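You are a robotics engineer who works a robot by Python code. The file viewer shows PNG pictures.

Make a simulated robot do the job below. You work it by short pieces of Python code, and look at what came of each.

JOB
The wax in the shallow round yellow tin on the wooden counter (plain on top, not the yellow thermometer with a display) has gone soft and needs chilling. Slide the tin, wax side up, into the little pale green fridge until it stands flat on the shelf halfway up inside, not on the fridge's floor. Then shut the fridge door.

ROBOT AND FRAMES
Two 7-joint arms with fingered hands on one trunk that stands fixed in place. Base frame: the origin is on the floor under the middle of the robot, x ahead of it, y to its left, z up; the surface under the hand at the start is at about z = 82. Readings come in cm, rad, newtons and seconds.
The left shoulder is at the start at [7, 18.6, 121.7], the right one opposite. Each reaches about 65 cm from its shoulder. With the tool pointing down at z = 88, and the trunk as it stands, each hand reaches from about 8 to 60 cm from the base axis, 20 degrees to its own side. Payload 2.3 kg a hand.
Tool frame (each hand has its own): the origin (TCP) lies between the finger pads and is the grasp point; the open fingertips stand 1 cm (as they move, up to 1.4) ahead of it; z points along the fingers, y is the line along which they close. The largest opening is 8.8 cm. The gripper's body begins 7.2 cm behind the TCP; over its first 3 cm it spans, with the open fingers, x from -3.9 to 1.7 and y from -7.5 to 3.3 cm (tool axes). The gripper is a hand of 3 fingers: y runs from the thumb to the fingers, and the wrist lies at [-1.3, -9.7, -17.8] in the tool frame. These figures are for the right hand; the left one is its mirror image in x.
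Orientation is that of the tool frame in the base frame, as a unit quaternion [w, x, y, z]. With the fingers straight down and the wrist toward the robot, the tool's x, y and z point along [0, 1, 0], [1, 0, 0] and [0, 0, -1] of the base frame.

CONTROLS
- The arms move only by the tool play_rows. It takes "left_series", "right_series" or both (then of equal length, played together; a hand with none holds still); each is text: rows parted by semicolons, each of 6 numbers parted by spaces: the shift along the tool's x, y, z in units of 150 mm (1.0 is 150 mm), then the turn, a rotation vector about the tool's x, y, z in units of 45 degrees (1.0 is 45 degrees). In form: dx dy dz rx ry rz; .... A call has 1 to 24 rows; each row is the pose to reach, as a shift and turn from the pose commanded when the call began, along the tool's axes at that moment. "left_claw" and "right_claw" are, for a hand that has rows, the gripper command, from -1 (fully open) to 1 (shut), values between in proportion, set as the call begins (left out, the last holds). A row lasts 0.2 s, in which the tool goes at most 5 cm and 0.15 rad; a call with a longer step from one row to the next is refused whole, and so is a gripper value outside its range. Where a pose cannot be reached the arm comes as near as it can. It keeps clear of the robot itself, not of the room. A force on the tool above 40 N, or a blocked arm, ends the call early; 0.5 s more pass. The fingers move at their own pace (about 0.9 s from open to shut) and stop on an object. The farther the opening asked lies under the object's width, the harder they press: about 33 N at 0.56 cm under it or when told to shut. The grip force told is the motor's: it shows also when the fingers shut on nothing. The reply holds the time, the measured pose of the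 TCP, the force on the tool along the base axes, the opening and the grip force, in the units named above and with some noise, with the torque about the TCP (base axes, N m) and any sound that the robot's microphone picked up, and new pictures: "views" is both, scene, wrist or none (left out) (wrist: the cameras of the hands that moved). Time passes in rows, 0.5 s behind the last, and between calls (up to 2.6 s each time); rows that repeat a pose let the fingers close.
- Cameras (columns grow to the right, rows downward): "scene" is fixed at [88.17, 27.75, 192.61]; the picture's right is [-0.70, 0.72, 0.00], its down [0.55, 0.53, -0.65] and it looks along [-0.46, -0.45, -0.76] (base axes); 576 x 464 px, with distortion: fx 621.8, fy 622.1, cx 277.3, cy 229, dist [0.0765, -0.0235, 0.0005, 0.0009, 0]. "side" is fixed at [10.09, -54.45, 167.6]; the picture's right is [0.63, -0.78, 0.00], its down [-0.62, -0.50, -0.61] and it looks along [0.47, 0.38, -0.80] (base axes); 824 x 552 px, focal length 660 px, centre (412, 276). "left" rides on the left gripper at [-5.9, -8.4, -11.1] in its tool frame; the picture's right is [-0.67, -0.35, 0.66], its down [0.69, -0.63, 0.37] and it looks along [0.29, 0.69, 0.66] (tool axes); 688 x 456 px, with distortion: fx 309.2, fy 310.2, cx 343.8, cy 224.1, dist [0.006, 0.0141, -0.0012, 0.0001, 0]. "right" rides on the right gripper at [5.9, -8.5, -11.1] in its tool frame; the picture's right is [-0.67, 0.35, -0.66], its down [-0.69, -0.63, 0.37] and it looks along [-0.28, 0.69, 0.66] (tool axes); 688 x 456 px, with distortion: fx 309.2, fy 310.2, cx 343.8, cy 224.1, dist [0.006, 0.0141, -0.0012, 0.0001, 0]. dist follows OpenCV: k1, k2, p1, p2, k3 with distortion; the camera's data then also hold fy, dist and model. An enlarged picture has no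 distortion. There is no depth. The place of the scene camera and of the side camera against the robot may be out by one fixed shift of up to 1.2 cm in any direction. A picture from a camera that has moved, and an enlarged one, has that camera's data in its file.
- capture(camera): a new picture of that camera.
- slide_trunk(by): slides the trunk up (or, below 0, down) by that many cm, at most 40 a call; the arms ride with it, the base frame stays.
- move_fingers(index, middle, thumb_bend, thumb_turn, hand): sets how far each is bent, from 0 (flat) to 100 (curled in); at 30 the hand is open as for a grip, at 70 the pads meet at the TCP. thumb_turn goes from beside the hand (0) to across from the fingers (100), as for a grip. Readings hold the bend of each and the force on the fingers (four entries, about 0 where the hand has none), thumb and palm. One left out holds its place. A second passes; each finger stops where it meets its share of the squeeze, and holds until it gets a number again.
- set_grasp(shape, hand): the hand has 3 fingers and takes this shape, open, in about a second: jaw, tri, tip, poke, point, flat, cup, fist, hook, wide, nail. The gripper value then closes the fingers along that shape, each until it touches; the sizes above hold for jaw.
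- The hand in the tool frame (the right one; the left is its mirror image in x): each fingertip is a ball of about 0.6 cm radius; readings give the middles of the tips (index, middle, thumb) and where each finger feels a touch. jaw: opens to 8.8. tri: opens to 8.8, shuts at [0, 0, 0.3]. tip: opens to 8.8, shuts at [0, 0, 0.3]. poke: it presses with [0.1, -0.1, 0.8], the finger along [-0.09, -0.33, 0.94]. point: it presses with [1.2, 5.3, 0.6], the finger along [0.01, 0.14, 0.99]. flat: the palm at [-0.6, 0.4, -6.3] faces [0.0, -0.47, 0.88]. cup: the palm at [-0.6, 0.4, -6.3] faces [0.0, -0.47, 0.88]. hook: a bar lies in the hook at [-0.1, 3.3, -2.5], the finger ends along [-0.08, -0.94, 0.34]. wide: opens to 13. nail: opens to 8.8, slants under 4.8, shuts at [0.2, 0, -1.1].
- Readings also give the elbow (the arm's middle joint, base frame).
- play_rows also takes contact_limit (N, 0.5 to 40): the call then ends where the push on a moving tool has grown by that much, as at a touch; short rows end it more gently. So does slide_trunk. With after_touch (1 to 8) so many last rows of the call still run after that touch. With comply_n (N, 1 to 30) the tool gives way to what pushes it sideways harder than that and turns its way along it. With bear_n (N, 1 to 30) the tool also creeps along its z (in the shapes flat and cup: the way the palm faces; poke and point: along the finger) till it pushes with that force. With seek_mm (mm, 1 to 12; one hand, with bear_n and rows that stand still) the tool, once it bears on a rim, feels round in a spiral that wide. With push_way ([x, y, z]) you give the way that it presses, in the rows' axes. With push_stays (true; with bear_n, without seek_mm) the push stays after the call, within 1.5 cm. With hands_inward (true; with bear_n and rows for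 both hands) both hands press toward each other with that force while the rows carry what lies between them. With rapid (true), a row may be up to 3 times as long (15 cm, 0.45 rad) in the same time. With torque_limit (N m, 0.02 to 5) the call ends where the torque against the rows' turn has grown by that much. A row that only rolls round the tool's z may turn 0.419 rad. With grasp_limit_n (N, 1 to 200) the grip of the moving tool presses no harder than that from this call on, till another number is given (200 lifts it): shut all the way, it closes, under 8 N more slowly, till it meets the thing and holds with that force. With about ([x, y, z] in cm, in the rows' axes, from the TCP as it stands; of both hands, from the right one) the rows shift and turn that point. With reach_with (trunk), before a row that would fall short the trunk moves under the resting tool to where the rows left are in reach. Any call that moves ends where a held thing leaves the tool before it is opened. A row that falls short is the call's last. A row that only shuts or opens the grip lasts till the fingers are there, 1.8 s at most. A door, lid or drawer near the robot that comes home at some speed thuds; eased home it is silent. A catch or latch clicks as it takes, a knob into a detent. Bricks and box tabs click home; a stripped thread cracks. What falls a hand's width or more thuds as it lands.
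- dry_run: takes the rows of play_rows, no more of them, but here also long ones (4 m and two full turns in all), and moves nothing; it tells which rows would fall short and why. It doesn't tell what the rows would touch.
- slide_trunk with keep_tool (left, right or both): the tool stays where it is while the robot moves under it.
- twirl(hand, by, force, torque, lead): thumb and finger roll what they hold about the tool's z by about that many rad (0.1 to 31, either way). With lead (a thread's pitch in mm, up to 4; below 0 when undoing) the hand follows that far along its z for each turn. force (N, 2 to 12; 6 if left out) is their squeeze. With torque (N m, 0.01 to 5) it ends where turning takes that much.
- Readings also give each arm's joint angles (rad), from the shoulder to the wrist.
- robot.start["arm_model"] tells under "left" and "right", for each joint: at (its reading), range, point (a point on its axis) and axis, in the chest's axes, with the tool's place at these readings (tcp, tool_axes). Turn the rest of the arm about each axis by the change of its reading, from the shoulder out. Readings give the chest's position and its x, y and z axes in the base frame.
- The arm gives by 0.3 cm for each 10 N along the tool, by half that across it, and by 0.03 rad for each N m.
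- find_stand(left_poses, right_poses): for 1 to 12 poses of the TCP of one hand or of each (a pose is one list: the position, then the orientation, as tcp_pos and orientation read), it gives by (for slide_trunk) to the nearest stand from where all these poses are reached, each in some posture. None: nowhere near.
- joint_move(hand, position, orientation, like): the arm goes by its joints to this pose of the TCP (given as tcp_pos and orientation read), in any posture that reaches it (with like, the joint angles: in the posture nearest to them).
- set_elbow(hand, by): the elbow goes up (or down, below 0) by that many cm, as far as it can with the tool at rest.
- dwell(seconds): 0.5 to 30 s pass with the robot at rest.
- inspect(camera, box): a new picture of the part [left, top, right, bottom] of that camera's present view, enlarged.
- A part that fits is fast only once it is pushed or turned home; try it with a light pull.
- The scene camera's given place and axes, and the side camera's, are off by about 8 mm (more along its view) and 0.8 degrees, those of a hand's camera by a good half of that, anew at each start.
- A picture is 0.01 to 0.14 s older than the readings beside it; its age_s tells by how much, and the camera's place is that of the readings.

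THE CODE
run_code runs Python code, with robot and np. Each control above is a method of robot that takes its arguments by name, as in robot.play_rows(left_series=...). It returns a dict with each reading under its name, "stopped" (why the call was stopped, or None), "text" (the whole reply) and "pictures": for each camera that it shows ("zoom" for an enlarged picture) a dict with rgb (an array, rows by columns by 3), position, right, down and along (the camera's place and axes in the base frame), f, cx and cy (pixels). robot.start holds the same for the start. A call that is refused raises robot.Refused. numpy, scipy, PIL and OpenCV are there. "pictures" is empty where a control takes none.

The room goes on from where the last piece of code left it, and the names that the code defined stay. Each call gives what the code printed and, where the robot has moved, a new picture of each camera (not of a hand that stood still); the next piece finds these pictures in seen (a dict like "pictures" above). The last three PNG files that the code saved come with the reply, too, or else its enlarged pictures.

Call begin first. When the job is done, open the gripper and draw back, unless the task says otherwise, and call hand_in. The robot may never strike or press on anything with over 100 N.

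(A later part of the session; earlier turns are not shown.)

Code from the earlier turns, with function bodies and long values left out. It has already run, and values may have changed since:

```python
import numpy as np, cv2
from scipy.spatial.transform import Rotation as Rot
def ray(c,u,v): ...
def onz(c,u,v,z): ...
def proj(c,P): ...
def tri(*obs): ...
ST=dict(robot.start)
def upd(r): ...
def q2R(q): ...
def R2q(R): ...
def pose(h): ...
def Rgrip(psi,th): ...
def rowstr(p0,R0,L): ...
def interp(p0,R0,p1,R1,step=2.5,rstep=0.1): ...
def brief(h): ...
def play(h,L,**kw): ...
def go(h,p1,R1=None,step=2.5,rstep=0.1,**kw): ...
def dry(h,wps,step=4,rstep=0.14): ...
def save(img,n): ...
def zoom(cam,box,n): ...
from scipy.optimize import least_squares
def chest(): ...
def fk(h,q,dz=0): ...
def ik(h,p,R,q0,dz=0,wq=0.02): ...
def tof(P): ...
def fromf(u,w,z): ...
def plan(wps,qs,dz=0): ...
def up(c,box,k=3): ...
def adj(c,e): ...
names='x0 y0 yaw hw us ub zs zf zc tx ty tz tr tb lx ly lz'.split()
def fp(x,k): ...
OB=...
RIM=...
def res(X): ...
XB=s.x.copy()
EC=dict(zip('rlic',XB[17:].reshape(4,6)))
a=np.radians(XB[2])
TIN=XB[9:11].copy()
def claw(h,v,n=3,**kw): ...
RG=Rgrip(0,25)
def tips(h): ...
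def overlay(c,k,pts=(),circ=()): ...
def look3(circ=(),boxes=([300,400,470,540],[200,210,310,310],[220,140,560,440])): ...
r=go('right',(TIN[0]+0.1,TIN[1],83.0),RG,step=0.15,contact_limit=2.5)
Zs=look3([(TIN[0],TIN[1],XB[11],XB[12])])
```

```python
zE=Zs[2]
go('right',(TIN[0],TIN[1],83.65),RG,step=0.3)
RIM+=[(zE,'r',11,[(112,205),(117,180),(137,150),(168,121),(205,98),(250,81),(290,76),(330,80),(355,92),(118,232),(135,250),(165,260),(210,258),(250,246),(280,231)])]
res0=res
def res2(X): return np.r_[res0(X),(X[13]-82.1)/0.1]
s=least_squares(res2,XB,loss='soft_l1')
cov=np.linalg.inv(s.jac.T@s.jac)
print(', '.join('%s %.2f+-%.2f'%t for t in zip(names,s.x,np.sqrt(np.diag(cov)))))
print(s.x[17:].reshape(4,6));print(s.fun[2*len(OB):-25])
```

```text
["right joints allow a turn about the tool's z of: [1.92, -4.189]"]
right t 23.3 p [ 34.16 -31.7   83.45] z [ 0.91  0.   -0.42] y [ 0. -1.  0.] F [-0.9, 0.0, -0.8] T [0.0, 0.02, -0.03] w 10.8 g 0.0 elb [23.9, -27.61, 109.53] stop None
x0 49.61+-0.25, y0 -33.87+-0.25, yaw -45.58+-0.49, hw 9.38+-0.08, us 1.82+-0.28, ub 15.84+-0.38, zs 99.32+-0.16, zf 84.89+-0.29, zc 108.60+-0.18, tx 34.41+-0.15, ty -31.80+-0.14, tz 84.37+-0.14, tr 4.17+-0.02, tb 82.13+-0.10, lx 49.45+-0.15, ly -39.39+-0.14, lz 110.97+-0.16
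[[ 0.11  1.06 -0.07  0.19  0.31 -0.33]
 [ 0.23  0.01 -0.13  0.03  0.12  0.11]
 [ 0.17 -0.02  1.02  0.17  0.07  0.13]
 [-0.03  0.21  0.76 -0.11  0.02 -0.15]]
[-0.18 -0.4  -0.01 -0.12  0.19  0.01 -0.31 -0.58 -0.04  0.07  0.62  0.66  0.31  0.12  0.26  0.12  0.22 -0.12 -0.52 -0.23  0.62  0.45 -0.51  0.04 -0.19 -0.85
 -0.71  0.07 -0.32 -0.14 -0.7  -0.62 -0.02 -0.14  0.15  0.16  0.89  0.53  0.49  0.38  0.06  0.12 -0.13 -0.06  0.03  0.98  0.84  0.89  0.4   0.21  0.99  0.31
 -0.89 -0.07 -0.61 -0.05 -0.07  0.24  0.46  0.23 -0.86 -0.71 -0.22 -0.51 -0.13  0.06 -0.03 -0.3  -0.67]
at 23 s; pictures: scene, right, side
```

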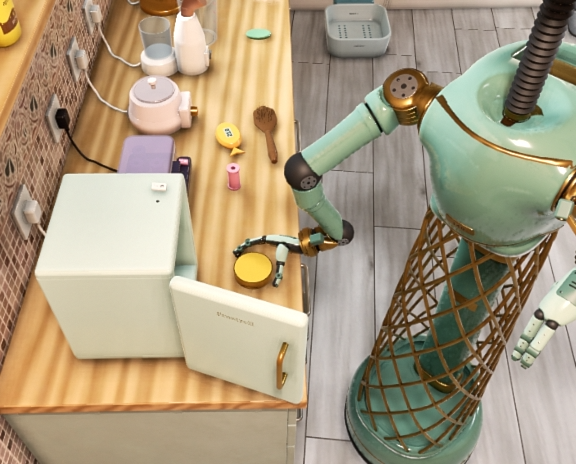

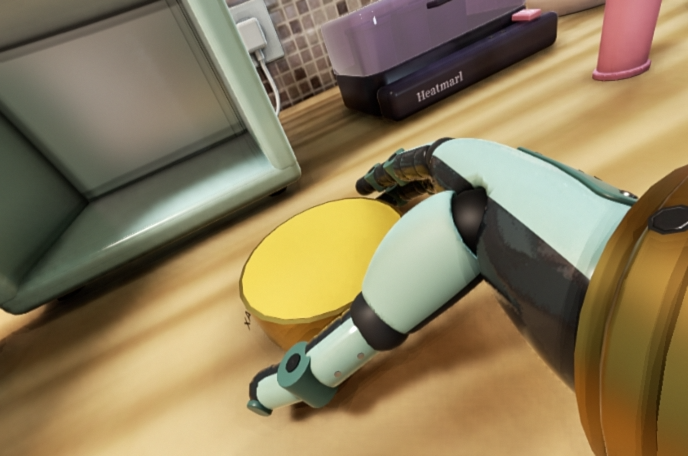

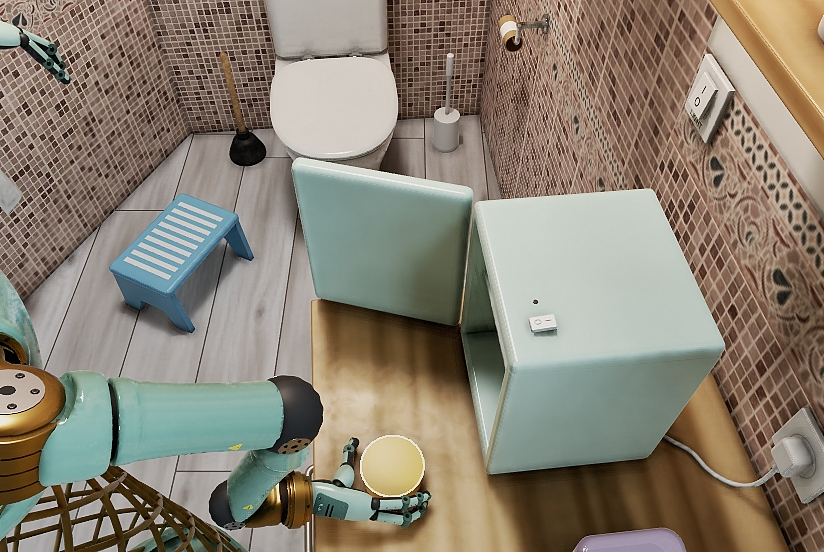

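```python
XB=s.x.copy();EC=dict(zip('rlic',XB[17:].reshape(4,6)));TIN=XB[9:11].copy()
F0=np.array([XB[0],XB[1],82.]);a=np.radians(XB[2]);U=np.array([np.cos(a),np.sin(a),0]);W=np.array([-np.sin(a),np.cos(a),0])
go('right',(34.5,-31.8,83.55),RG,step=0.3)
claw('right',-0.45,4,grasp_limit_n=7)
r=claw('right',1,6,grasp_limit_n=7);print(ST.get('right_touch'))
r=claw('right',1,3,grasp_limit_n=12);print(ST.get('right_touch'));brief('right')
Zs=look3([(TIN[0],TIN[1],XB[11],XB[12])])
```

```text
["right joints allow a turn about the tool's z of: [1.92, -4.189]"]
right t 24.2 p [ 34.53 -31.75  83.78] z [ 0.91  0.   -0.42] y [ 0. -1.  0.] F [-0.3, 0.4, -0.5] T [0.0, 0.02, 0.04] w 10.8 g 0.1 elb [24.14, -27.64, 109.58] stop None
claw -0.45 w 9.28 g 0.1 tips [[0.51, 5.31, 0.12], [-0.86, 5.28, 0.24], [-0.03, -5.32, -0.04]] bend [28.0, 28.0, 37.0, 98.0] ff [0.0, 0.0, 0.1, 0.0, 0.1, 0.0] F [-0.7, -1.2, 0.4] None
claw 1 w 8.22 g 7.2 tips [[0.49, 4.91, 0.09], [-0.9, 4.74, 0.43], [-0.06, -4.7, 0.28]] bend [32.0, 32.0, 35.0, 97.0] ff [2.7, 3.6, 0.0, 0.1, 5.4, 0.0] F [0.4, -0.5, 0.2] None
[[0.4, 4.46, -0.42], [-0.88, 4.39, 0.22], [0.03, -3.86, -1.42]]
claw 1 w 7.94 g 11.6 tips [[0.51, 4.68, 0.37], [-0.94, 4.67, 0.24], [0.12, -4.62, 0.2]] bend [33.0, 33.0, 33.0, 97.0] ff [8.7, 7.7, 0.1, 0.1, 15.9, 0.1] F [-0.7, -0.8, 1.9] None
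[[0.37, 4.31, -0.4], [-0.88, 4.33, 0.25], [-0.04, -3.88, -1.34]]
right t 28.7 p [ 34.48 -31.82  83.84] z [ 0.91  0.   -0.42] y [ 0. -1. -0.] F [-0.7, -0.8, 1.9] T [0.07, 0.02, 0.0] w 7.94 g 11.6 elb [24.44, -27.72, 109.61] stop None
at 29 s; pictures: scene, right, side, a.png, b.png, c.png
```

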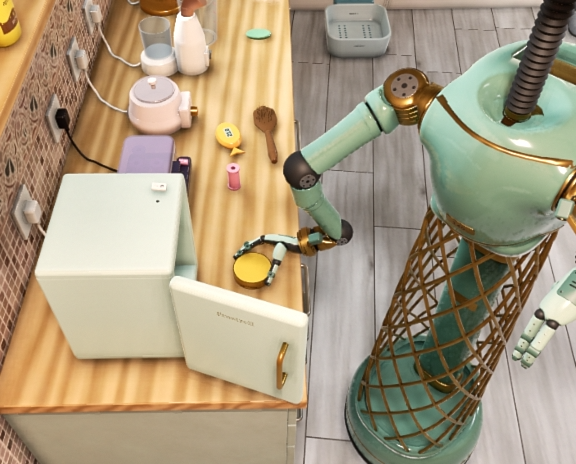

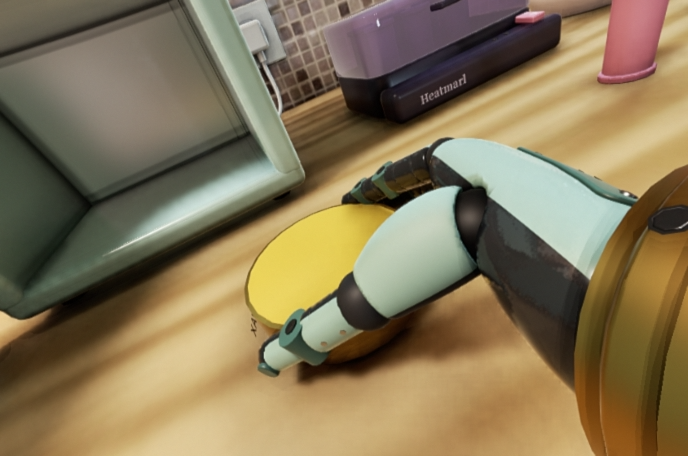

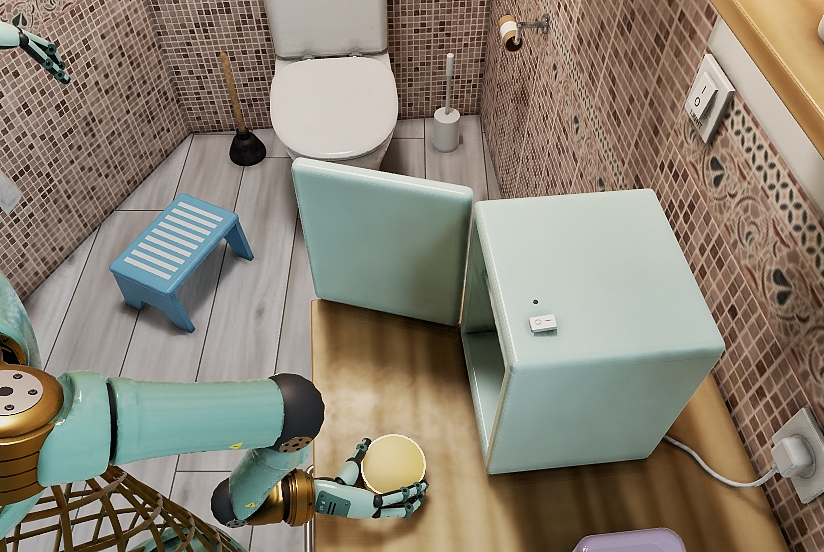

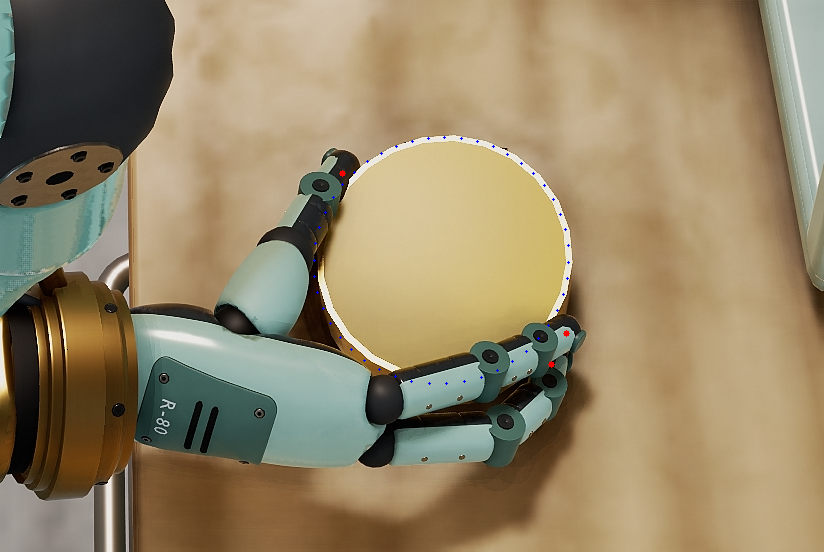

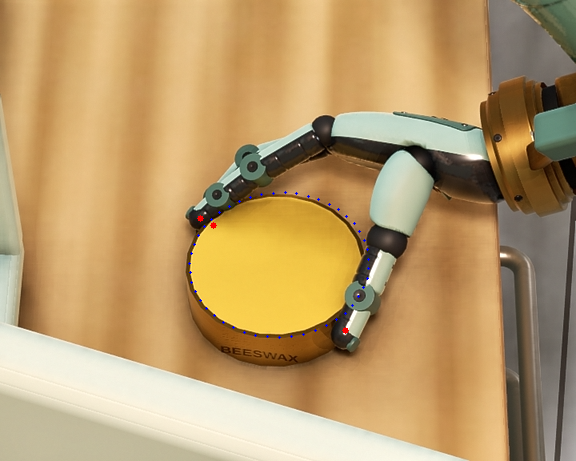

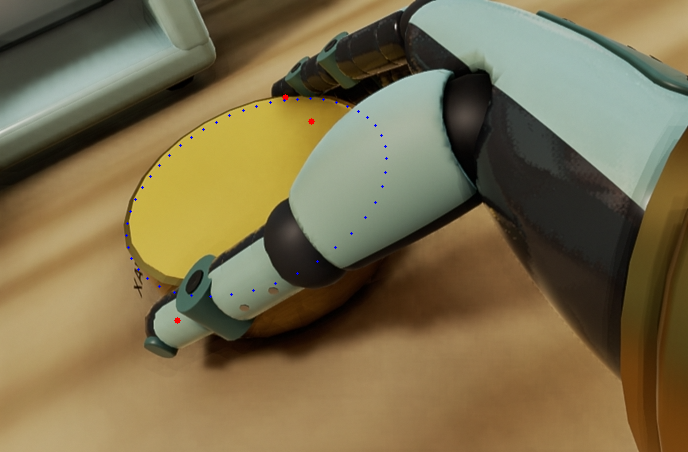

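```python
claw('right',-0.55,4)
RG=Rgrip(0,24)@Rot.from_euler('z',-4,degrees=True).as_matrix()
go('right',(34.85,-31.85,83.35),RG,step=0.2,rstep=0.02,contact_limit=3)
print(tips('right'),ST.get('right_touch'))
```

```text
claw -0.55 w 10.14 g 0.1 tips [[0.48, 5.62, -0.22], [-0.95, 5.66, 0.02], [-0.03, -5.7, -0.18]] bend [26.0, 26.0, 7.0, 99.0] ff [0.0, 0.0, 0.0, 0.0, 0.0, 0.1] F [0.6, 0.3, 0.0] None
["right joints allow a turn about the tool's z of: [2.094, -4.014]"]
right t 31.7 p [ 34.83 -31.75  83.49] z [ 0.91 -0.01 -0.41] y [ 0.02 -1.    0.06] F [-0.3, 1.1, 0.4] T [0.0, 0.0, 0.06] w 10.14 g 0.0 elb [24.16, -26.99, 108.66] stop None
[[ 34.93 -37.33  84.34]
 [ 34.56 -37.46  82.94]
 [ 34.55 -26.06  83.21]] [[0.37, 4.31, -0.4], [-0.88, 4.33, 0.25], [-0.04, -3.88, -1.34]]
at 32 s; pictures: scene, right, side
```

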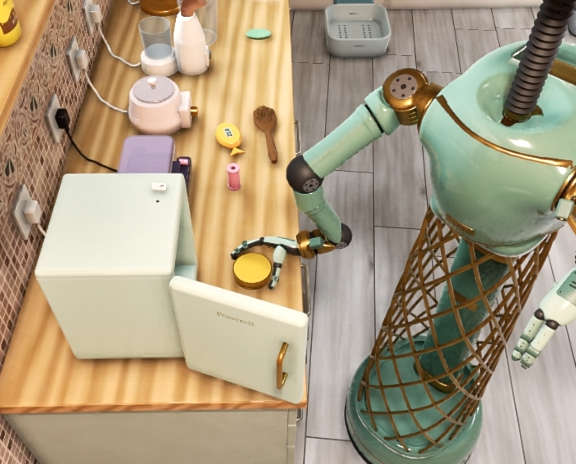

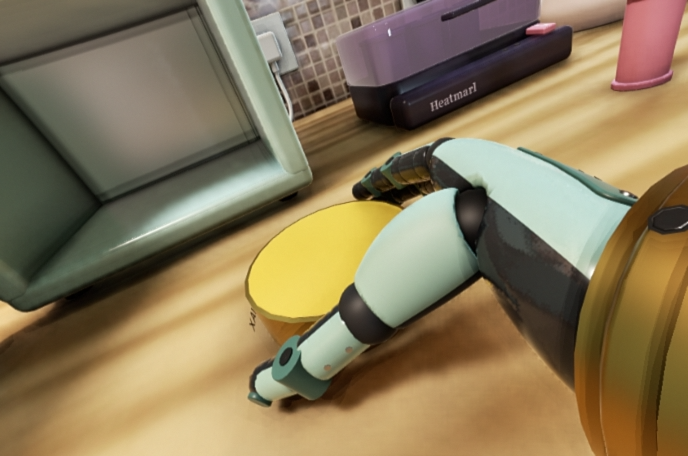

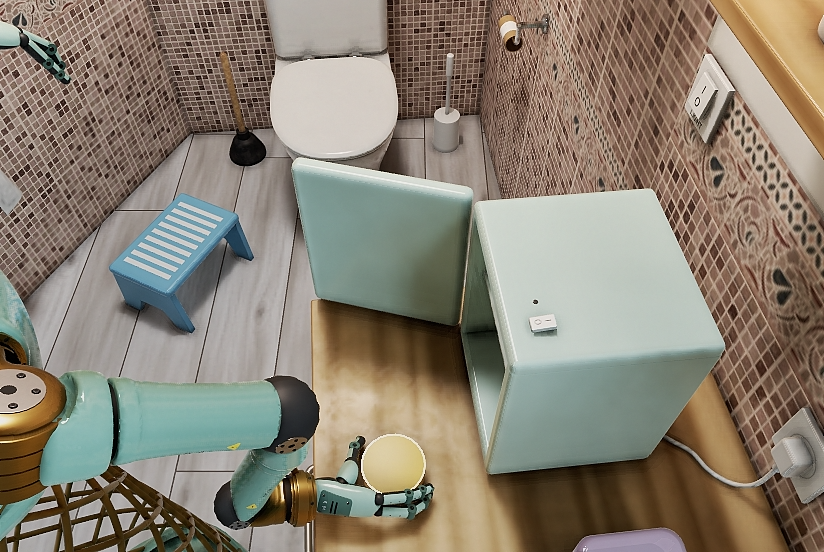

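```python
def rel(h,d,step=1.0,**kw):
    p,R=pose(h);return go(h,p+np.array(d,float),R,step=step,**kw)
def touches(h,r):
    p,R=pose(h);t=r.get(h+'_touch');print('touch',t)
    if t:
        for a in t:
            if a is not None and not isinstance(a,str): print('   ',p+R@np.array(a))
rel('right',(0,0,-0.15),contact_limit=3)
claw('right',-0.45,3,grasp_limit_n=7)
r=claw('right',1,6,grasp_limit_n=7);touches('right',r)
r=claw('right',1,3,grasp_limit_n=10);touches('right',r);brief('right')
Zs=look3([(TIN[0]+.15,TIN[1],XB[11],XB[12])])
```

```text
["right joints allow a turn about the tool's z of: [2.094, -4.363]"]
right t 32.4 p [ 34.95 -31.88  83.37] z [ 0.91 -0.01 -0.41] y [ 0.02 -1.    0.06] F [-0.4, -0.3, 0.3] T [0.04, -0.01, 0.02] w 10.14 g 0.1 elb [24.0, -27.01, 108.63] stop None
claw -0.45 w 9.51 g 0.2 tips [[0.47, 5.03, 0.09], [-1.0, 5.12, 0.25], [0.01, -4.89, 0.11]] bend [32.0, 30.0, 38.0, 97.0] ff [0.1, 0.0, 0.1, 0.0, 0.0, 0.0] F [-0.8, 0.2, 0.2] None
claw 1 w 7.73 g 7.3 tips [[0.66, 4.81, 0.29], [-0.87, 4.47, 0.34], [0.02, -5.05, 0.14]] bend [32.0, 35.0, 35.0, 97.0] ff [4.5, 3.3, 0.1, 0.0, 8.1, 0.0] F [-0.4, 1.2, 2.3] None
touch [[0.35, 4.08, -0.88], [-0.9, 4.1, 0.33], [0.12, -4.0, -1.72]]
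    [ 34.34 -35.87  84.35]
    [ 34.93 -35.98  82.72]
    [ 33.32 -27.82  83.98]
claw 1 w 7.75 g 10.2 tips [[0.66, 4.65, 0.25], [-0.95, 4.42, 0.26], [0.02, -5.05, 0.14]] bend [33.0, 35.0, 34.0, 97.0] ff [6.5, 4.8, 0.0, 0.1, 11.5, 0.0] F [-0.5, 0.8, 1.9] None
touch [[0.46, 4.22, -0.92], [-0.92, 4.09, 0.3], [0.05, -4.05, -1.79]]
    [ 34.41 -35.9   84.42]
    [ 34.96 -35.87  82.65]
    [ 33.29 -27.67  83.89]
right t 35.7 p [ 34.98 -31.73  83.36] z [ 0.91 -0.01 -0.41] y [ 0.02 -1.    0.06] F [-0.5, 0.8, 1.9] T [-0.11, -0.04, 0.0] w 7.75 g 10.2 elb [24.0, -27.01, 108.63] stop None
at 36 s; pictures: scene, right, side, a.png, b.png, c.png
```

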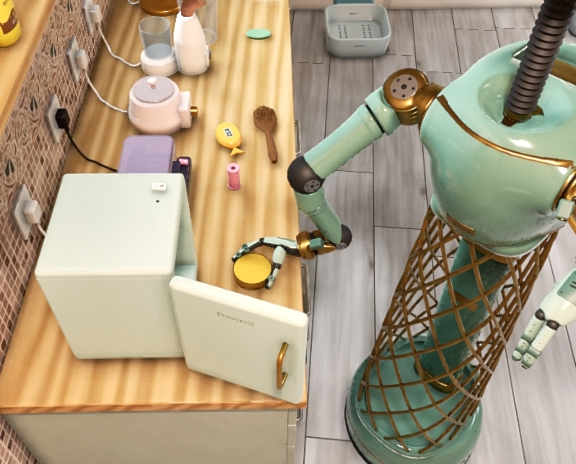

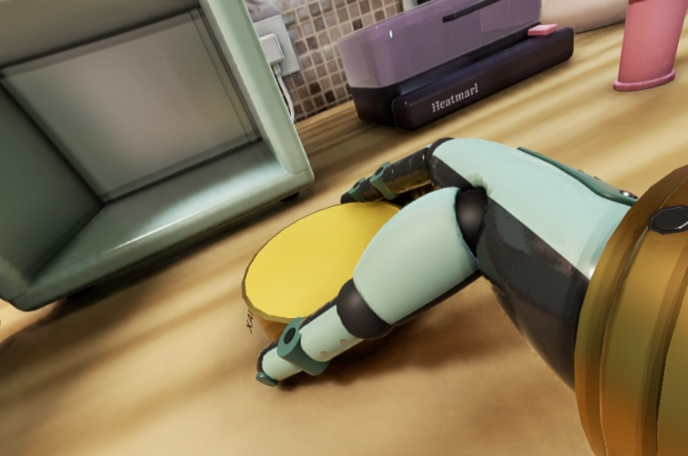

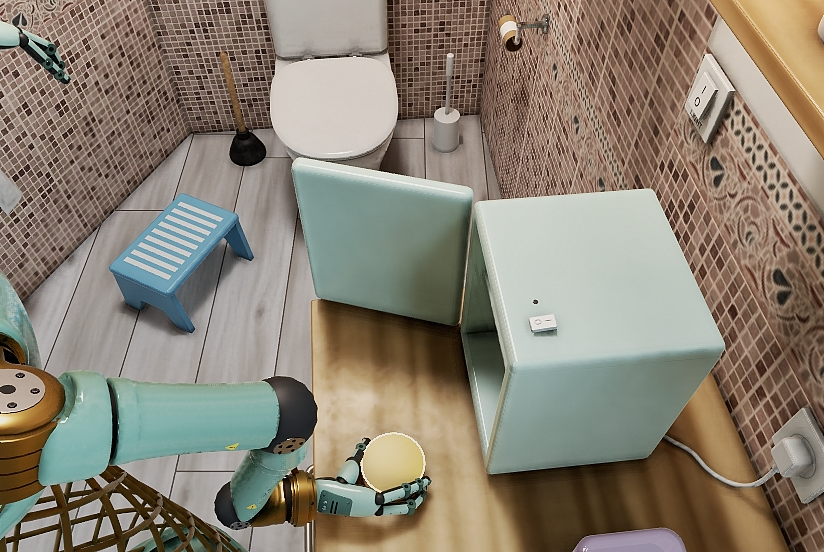

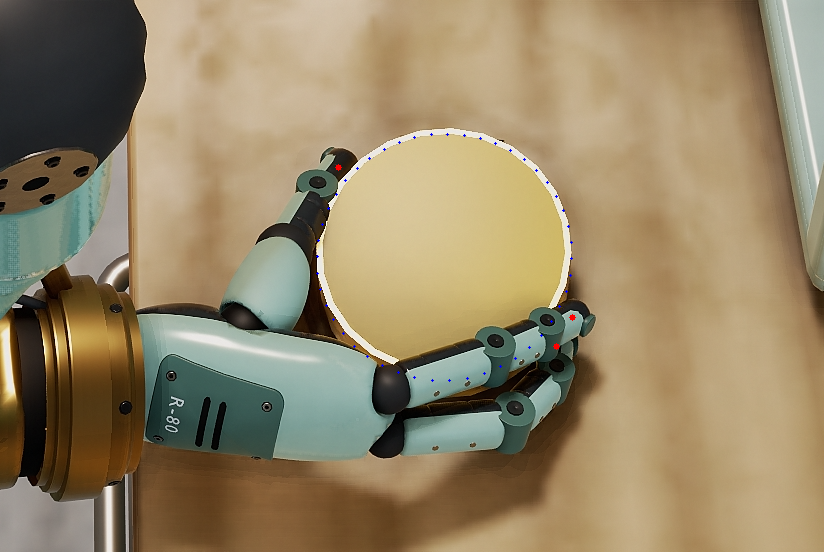

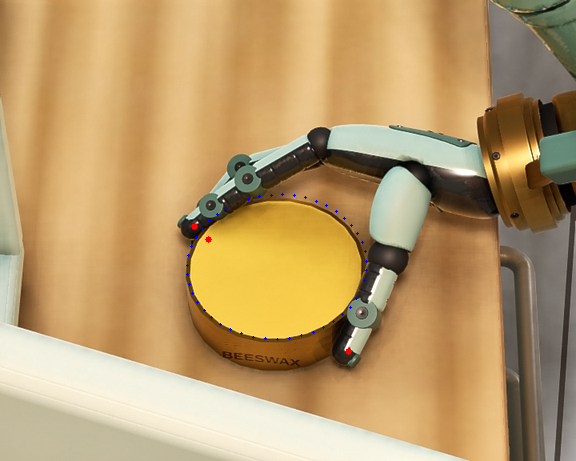

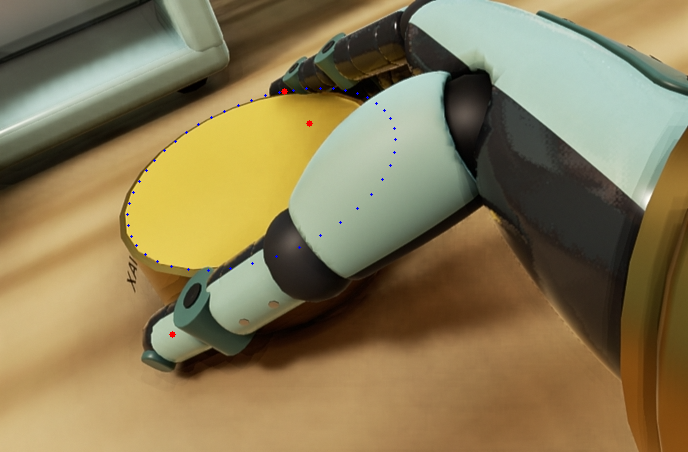

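```python
PG,RGm=pose('right')
r=rel('right',(0,0,1.2),step=0.3)
r=upd(robot.dwell(seconds=1.5));touches('right',r);brief('right');print(ST['right_finger forces'])
p,_=pose('right')
Zs=look3([(34.6+p[0]-PG[0],-31.65+p[1]-PG[1],XB[11]+p[2]-PG[2],XB[12])])
```

```text
["right joints allow a turn about the tool's z of: [2.094, -4.189]"]
right t 37.2 p [ 34.91 -32.05  84.55] z [ 0.91 -0.01 -0.41] y [ 0.02 -1.    0.06] F [0.2, -0.1, -1.4] T [-0.03, 0.0, 0.02] w 8.01 g 9.7 elb [24.44, -27.37, 109.78] stop None
touch [[0.1, 4.28, 0.52], [-1.03, 4.32, 0.3], [0.14, -3.72, -1.54]]
    [ 35.5  -36.32  84.66]
    [ 34.84 -36.43  83.72]
    [ 33.48 -28.32  85.07]
right t 38.7 p [ 34.9  -32.05  84.53] z [ 0.91 -0.01 -0.41] y [ 0.02 -1.    0.06] F [-0.5, -0.1, -1.7] T [-0.01, 0.01, -0.02] w 8.14 g 10.0 elb [24.44, -27.37, 109.78] stop None
[1.7, 7.6, 0.0, 0.1, 7.8, 0.1]
at 39 s; pictures: scene, right, side, a.png, b.png, c.png
```

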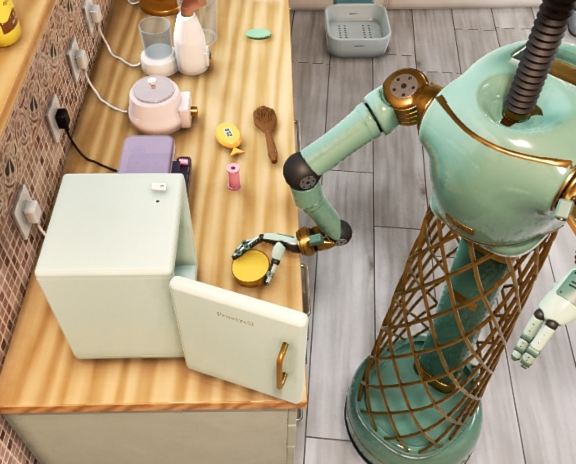

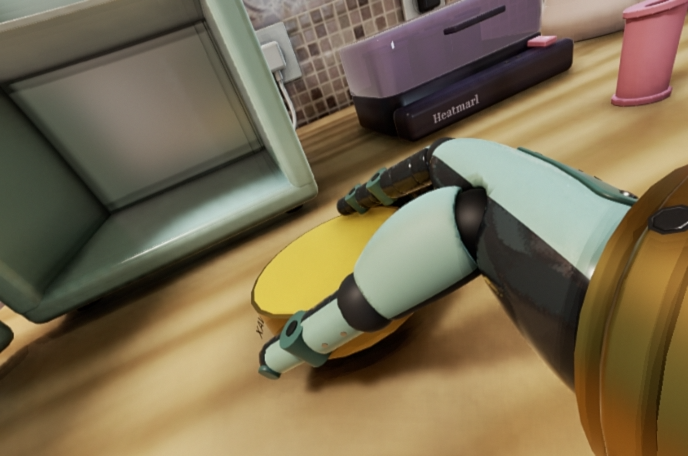

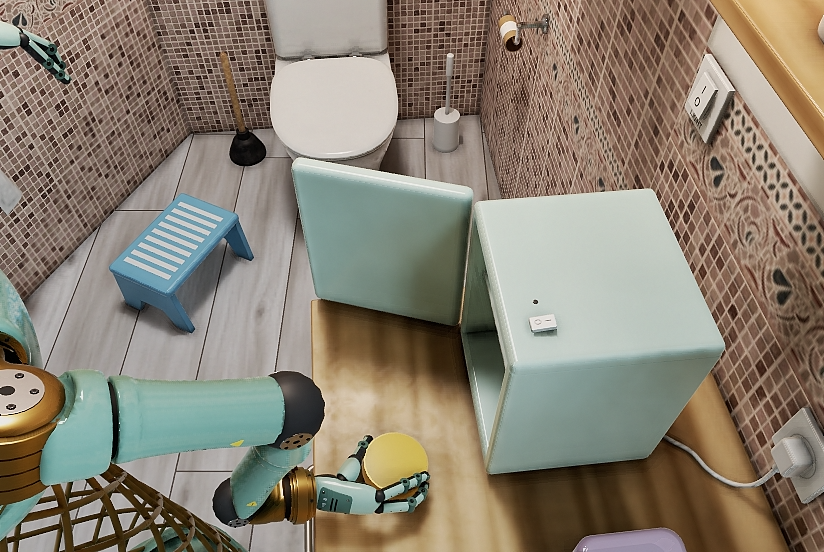

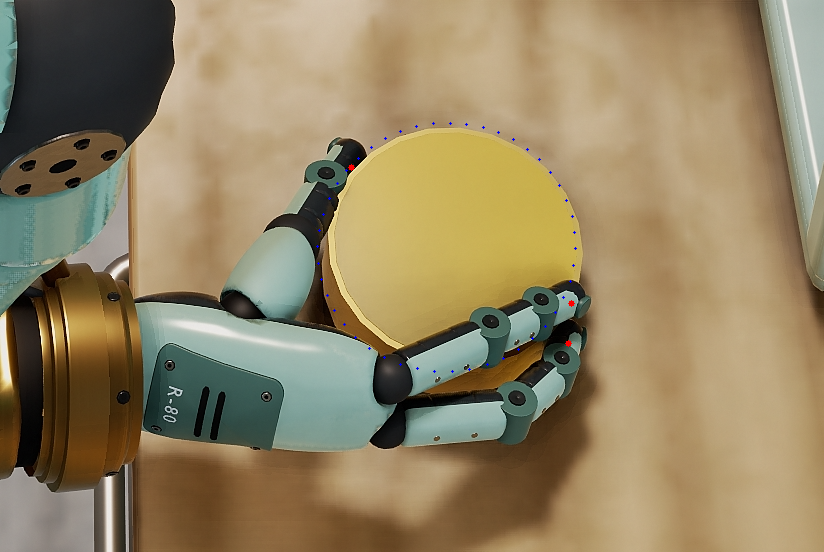

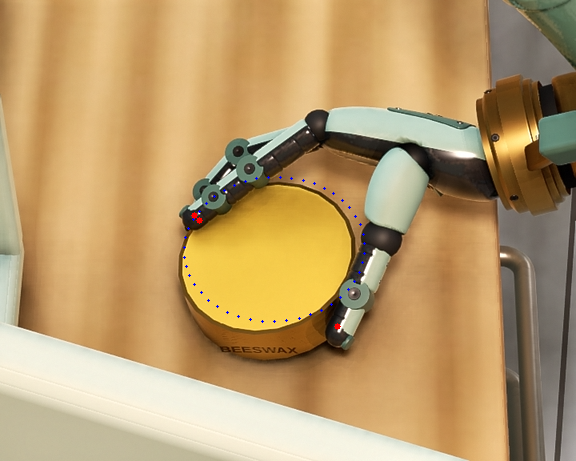

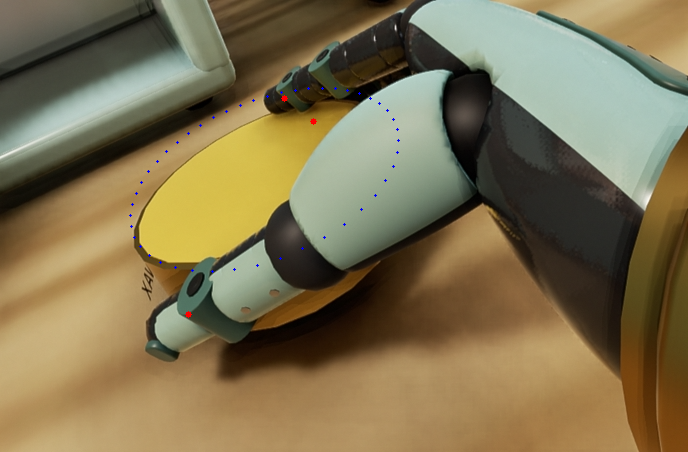

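```python
rel('right',(0,0.15,-1.1),step=0.25,contact_limit=5)
claw('right',-0.6,5)
def rimpts(z):
    im=cv2.GaussianBlur(z['rgb'],(0,0),1.2).astype(int)
    return im
zz=zoom('scene',[215,235,290,300],'a');zz2=zoom('side',[340,415,450,515],'b')
save(overlay(zz,'c',tips('right'),[(34.9,-31.8,XB[11],XB[12])]),'a');save(overlay(zz2,'i',tips('right'),[(34.9,-31.8,XB[11],XB[12])]),'b')
```

```text
["right joints allow a turn about the tool's z of: [2.094, -4.189]", "stopped in row 5 (right hand): the force on the tool changed by as much as was asked; the commanded pose now lies on the row's line, as far along as the tool got"]
right t 40.1 p [ 34.93 -31.67  84.07] z [ 0.92 -0.01 -0.4 ] y [ 0.02 -1.    0.06] F [0.2, 0.6, 2.3] T [-0.15, -0.04, 0.05] w 8.31 g 9.6 elb [24.0, -27.11, 108.82] stop stopped in row 5 (right hand): the force on the tool changed by as much as was asked; the commanded pose now lies on the row's line, as far along as the tool got
claw -0.6 w 10.47 g 0.0 tips [[0.53, 5.66, -0.18], [-0.84, 5.8, -0.04], [0.07, -5.79, -0.29]] bend [25.0, 25.0, 0.0, 100.0] ff [0.0, 0.0, 0.0, 0.1, 0.1, 0.0] F [0.9, -0.3, -0.4] None
at 43 s; pictures: scene, right, side, a.png, b.png
```

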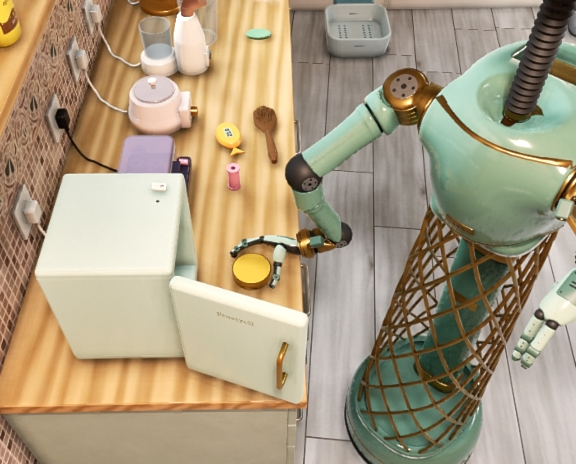

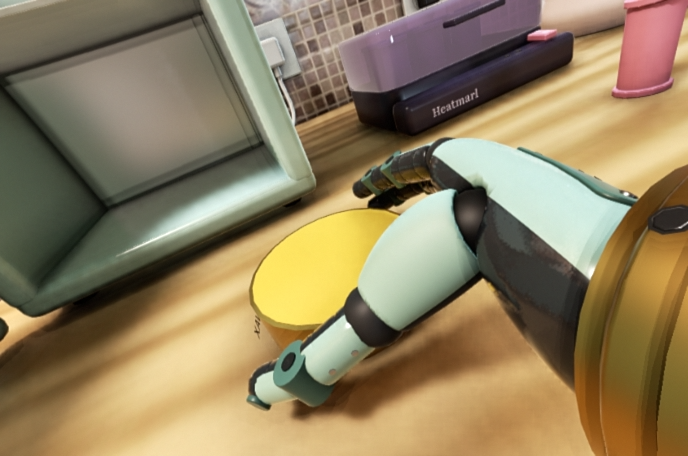

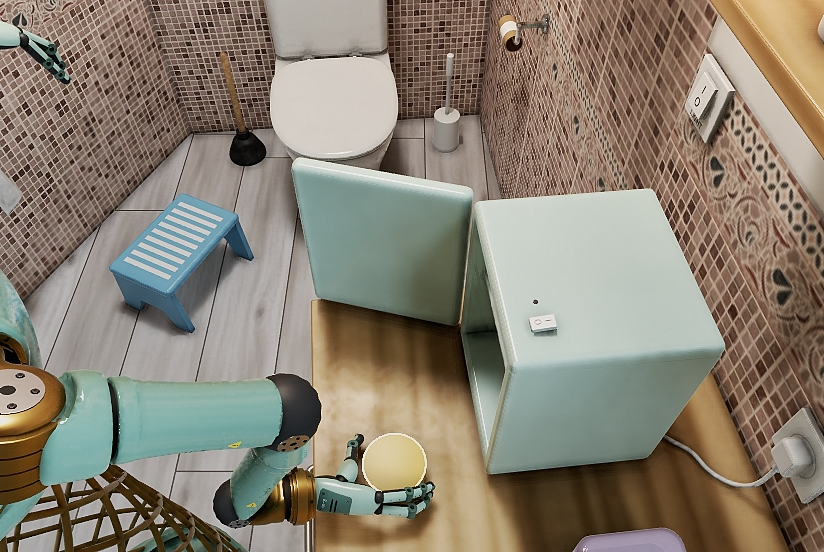

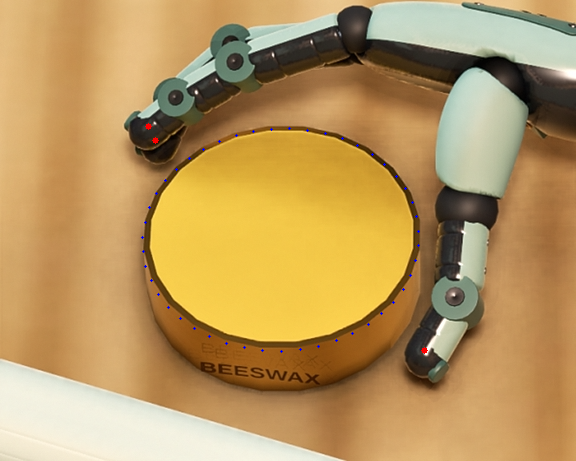

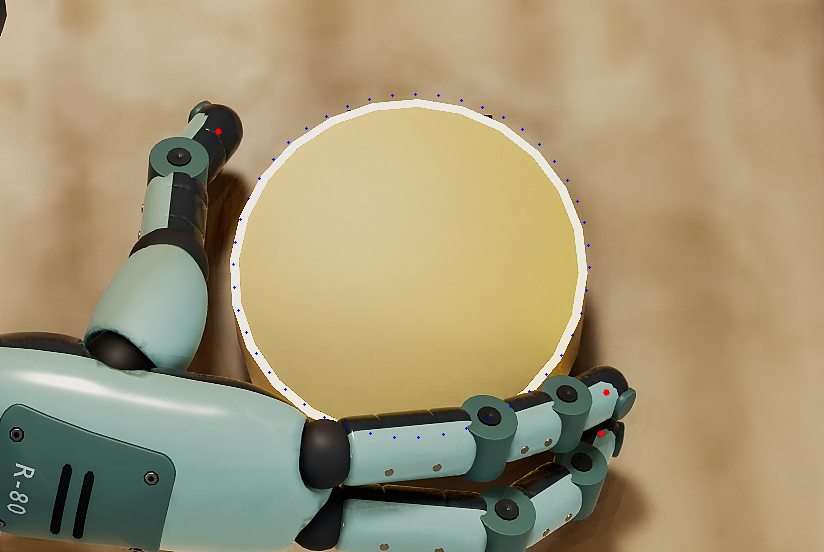

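```python
def RGf(psi,th=35,roll=-5): return Rgrip(psi,th)@Rot.from_euler('z',roll,degrees=True).as_matrix()
RG=RGf(0)
go('right',(34.45,-31.8,84.1),RG,step=0.5,rstep=0.05)
claw('right',-0.47,3)
p,_=pose('right')
r=go('right',(34.45,-31.8,82.7),RG,step=0.1,contact_limit=2.0);touches('right',r);print(tips('right'),ST['right_finger forces'])
```

```text
["right joints allow a turn about the tool's z of: [5.061, -4.887]"]
right t 44.4 p [ 34.6  -31.6   83.97] z [ 0.82  0.   -0.57] y [ 0.05 -1.    0.07] F [1.0, 0.3, -1.1] T [0.01, 0.0, -0.02] w 10.47 g 0.2 elb [25.75, -27.69, 111.94] stop None
claw -0.47 w 9.45 g 0.1 tips [[0.53, 5.18, 0.05], [-0.89, 5.41, 0.09], [0.04, -5.4, -0.04]] bend [27.0, 28.0, 18.0, 98.0] ff [0.1, 0.1, 0.0, 0.0, 0.0, 0.1] F [-0.5, -0.1, 0.3] None
["right joints allow a turn about the tool's z of: [4.887, -4.363]", "stopped in row 12 (right hand): the force on the tool changed by as much as was asked; the commanded pose now lies on the row's line, as far along as the tool got"]
right t 48.5 p [ 34.46 -31.91  83.08] z [ 0.82  0.   -0.57] y [ 0.05 -1.    0.07] F [-0.4, 0.7, 0.4] T [-0.05, -0.01, -0.02] w 9.84 g 0.0 elb [25.38, -28.0, 111.25] stop stopped in row 12 (right hand): the force on the tool changed by as much as was asked; the commanded pose now lies on the row's line, as far along as the tool got
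touch [None, [-1.23, 5.66, 0.82], None]
    [ 34.73 -37.66  82.02]
[[ 34.97 -37.29  83.96]
 [ 34.31 -37.38  82.69]
 [ 34.17 -26.53  82.74]] [0.1, 1.4, 0.0, 0.0, 0.0, 0.1]
at 49 s; pictures: scene, right, side
```

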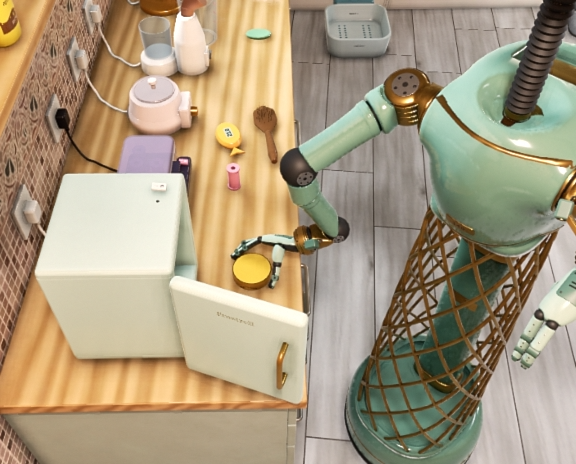

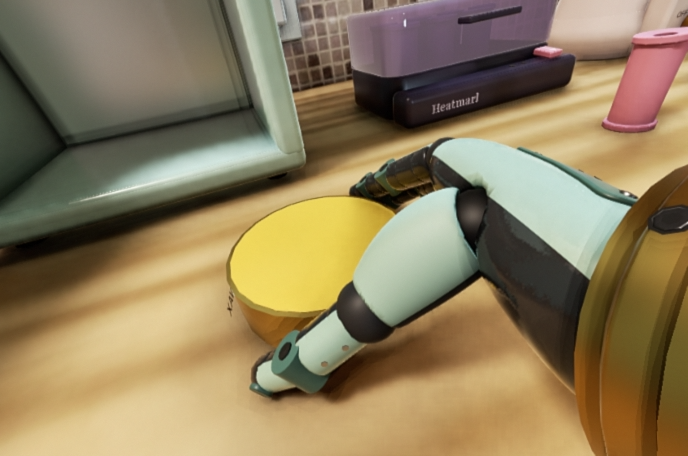

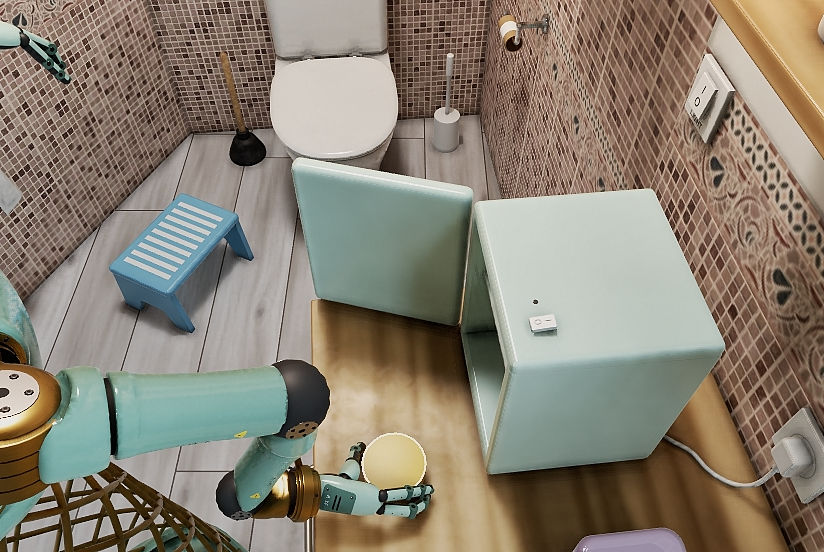

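```python
rel('right',(0,0,0.1))
r=claw('right',1,6,grasp_limit_n=7);touches('right',r)
r=claw('right',1,3,grasp_limit_n=12);touches('right',r);brief('right');print(tips('right'))
Zs=look3([(34.8,-31.82,XB[11],XB[12])])
```

```text
["right joints allow a turn about the tool's z of: [4.887, -4.363]"]
right t 49.2 p [ 34.49 -31.9   83.12] z [ 0.82  0.   -0.57] y [ 0.05 -1.    0.07] F [0.7, 0.5, 0.6] T [-0.04, -0.01, -0.04] w 9.48 g 0.1 elb [25.24, -27.65, 110.98] stop None
claw 1 w 8.03 g 6.8 tips [[0.41, 4.93, 0.2], [-0.81, 4.41, 0.33], [0.0, -4.9, 0.15]] bend [31.0, 35.0, 34.0, 97.0] ff [3.7, 3.2, 0.0, 0.1, 5.7, 0.1] F [-0.6, -0.2, 3.2] None
touch [[0.52, 4.1, -0.88], [-1.03, 4.39, 0.75], [0.19, -3.9, -1.4]]
    [ 34.31 -35.97  84.37]
    [ 34.78 -36.41  82.19]
    [ 33.26 -28.04  83.77]
claw 1 w 7.8 g 11.9 tips [[0.6, 4.81, 0.26], [-0.92, 4.27, 0.32], [0.02, -4.87, 0.13]] bend [32.0, 36.0, 34.0, 97.0] ff [10.2, 6.0, 0.1, 0.0, 14.0, 0.0] F [-0.8, -1.3, 3.7] None
touch [[0.52, 3.96, -0.86], [-0.87, 4.13, 0.58], [0.14, -3.99, -1.43]]
    [ 34.32 -35.87  84.42]
    [ 34.72 -36.18  82.47]
    [ 33.23 -27.99  83.77]
right t 51.9 p [ 34.53 -31.98  83.17] z [ 0.82 -0.01 -0.57] y [ 0.05 -1.    0.08] F [-0.8, -1.3, 3.7] T [-0.25, -0.05, -0.01] w 7.8 g 11.9 elb [25.24, -27.65, 110.98] stop None
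[[ 35.33 -36.71  83.91]
 [ 34.49 -36.32  82.59]
 [ 34.4  -27.13  82.71]]
at 52 s; pictures: scene, right, side, a.png, b.png, c.png
```

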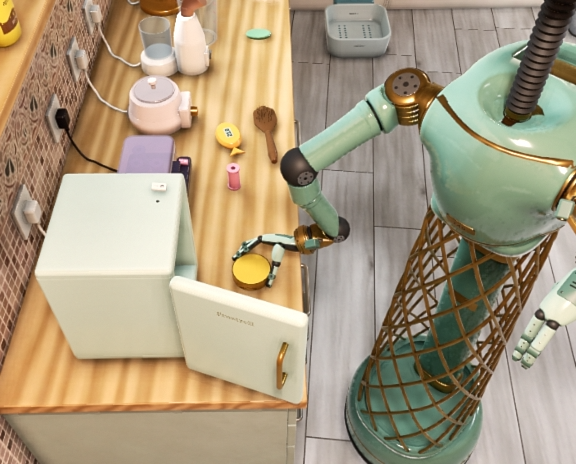

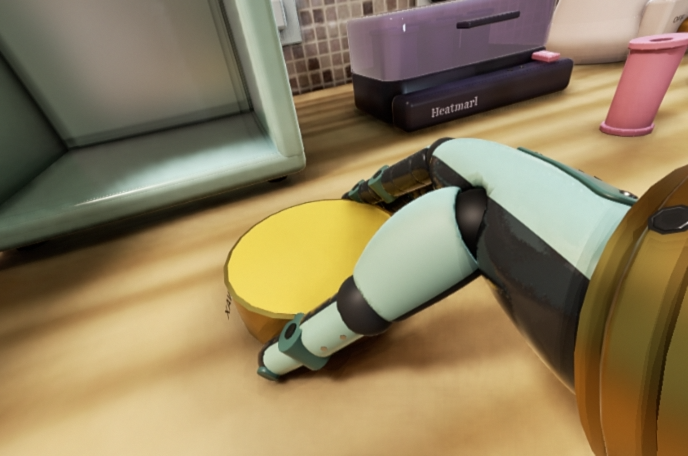

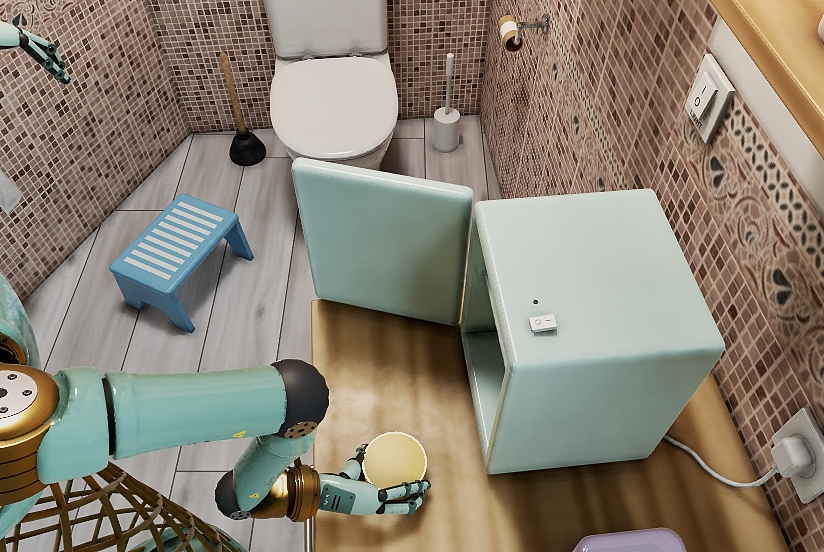

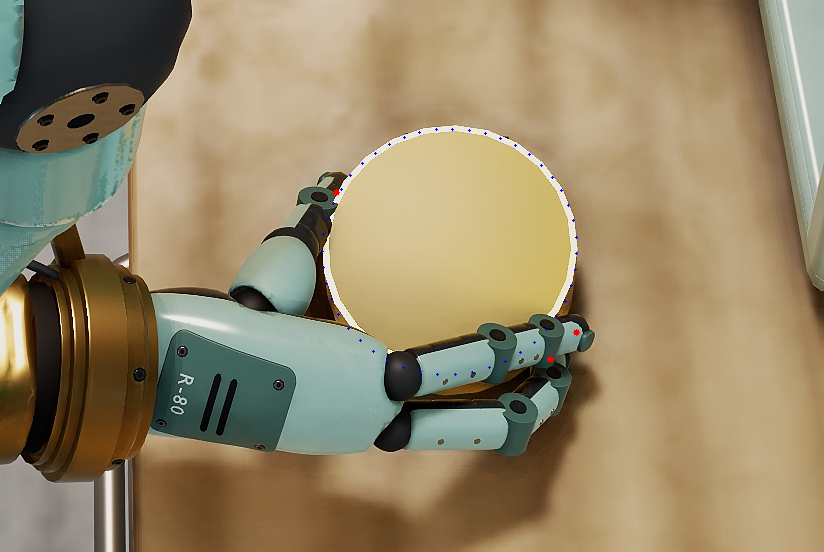

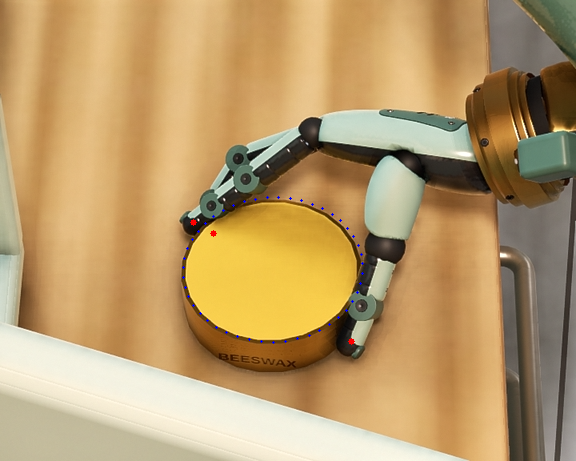

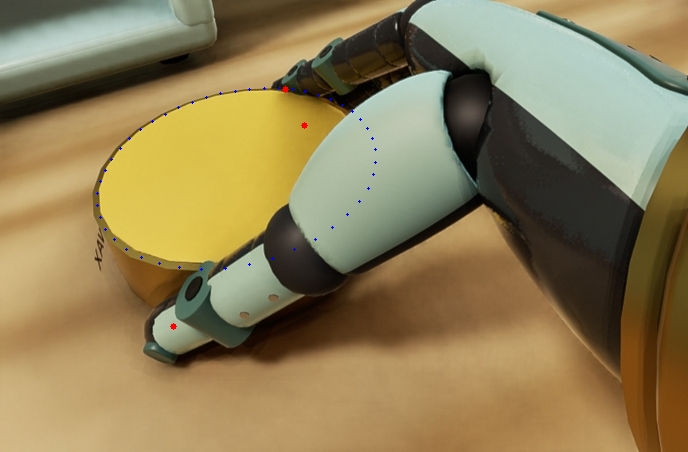

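```python
claw('right',-0.68,4)
rel('right',(0,0,5),step=1.5)
for b in (35,42,50):
    r=upd(robot.move_fingers(hand='right',index=b,middle=b));print(b,ST['right_fingertips'],ST['right_bend'],ST['right_width'],ST['right_shape'])
    if b==42: zoom('scene',[210,205,310,295],'a');zoom('side',[310,400,450,530],'b')
print(r['text'])
```

```text
claw -0.68 w 10.88 g 0.1 tips [[0.57, 6.13, -0.4], [-0.91, 6.08, -0.31], [0.01, -6.1, -0.55]] bend [22.0, 23.0, 0.0, 100.0] ff [0.0, 0.0, 0.0, 0.1, 0.1, 0.0] F [-0.6, -0.2, -0.4] None
["right joints allow a turn about the tool's z of: [2.094, -4.887]"]
right t 55.7 p [ 34.31 -32.18  88.1 ] z [ 0.82 -0.   -0.57] y [ 0.05 -1.    0.08] F [-0.4, -0.1, -0.1] T [0.02, 0.0, 0.03] w 10.88 g 0.0 elb [26.28, -29.19, 115.06] stop None
35 [[0.55, 4.75, 0.21], [-1.03, 4.39, 0.32], [0.01, -6.1, -0.55]] [33.0, 35.0, 0.0, 100.0] 9.44 fingers
42 [[0.61, 3.7, 0.21], [-0.96, 3.68, 0.3], [0.01, -6.1, -0.55]] [42.0, 42.0, 15.0, 100.0] 8.32 fingers
50 [[0.5, 2.83, 0.3], [-0.91, 2.76, 0.25], [0.0, -6.06, -0.44]] [50.0, 50.0, 0.0, 100.0] 7.43 fingers
time_s: 58.7
left_tcp_pos: [31.8, 22.31, 117.91]
left_orientation: [-0.001, 0.707, 0.707, -0.001]
left_ft_force: [0.7, 0.1, 0.0]
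left_mean force: [0.4, 0.03, 0.23]
left_wrist_torque: [0.0, 0.02, -0.01]
left_width: 8.77
left_grasp_force: 0.0
left_shape: jaw
left_bend: [30.0, 30.0, 30.0, 97.0]
left_finger forces: [0.0, 0.1, 0.1, 0.0, 0.1, 0.0]
left_fingertips: [[-0.52, 4.87, 0.25], [0.88, 5.09, 0.34], [0.03, -5.03, 0.1]]
left_joint angles: [2.686, 1.325, 1.178, 2.368, 1.693, 1.538, -2.121]
left_elbow: [10.9, 40.27, 128.23]
right_tcp_pos: [34.32, -32.17, 88.06]
right_orientation: [0.022, 0.886, 0.04, 0.462]
right_ft_force: [-0.3, 0.3, 0.0]
right_mean force: [0.1, 0.09, 0.05]
right_wrist_torque: [0.02, 0.03, -0.03]
right_width: 7.43
right_grasp_force: 0.0
right_shape: fingers
right_bend: [50.0, 50.0, 0.0, 100.0]
right_finger forces: [0.1, 0.0, 0.0, 0.0, 0.0, 0.1]
right_fingertips: [[0.5, 2.83, 0.3], [-0.91, 2.76, 0.25], [0.0, -6.06, -0.44]]
right_joint angles: [1.347, 0.501, 0.199, 1.988, 0.213, 1.765, 1.15]
right_elbow: [26.26, -29.11, 115.26]
trunk travel left (down, up): [-77.5, 6.5]
chest position: [0.43, 0.09, 121.76]
chest axes: [[1.0, 0.0, -0.0033], [0.0, 1.0, -0.0004], [0.0033, 0.0004, 1.0]]
at 59 s; pictures: scene, right, side, a.png, b.png
```

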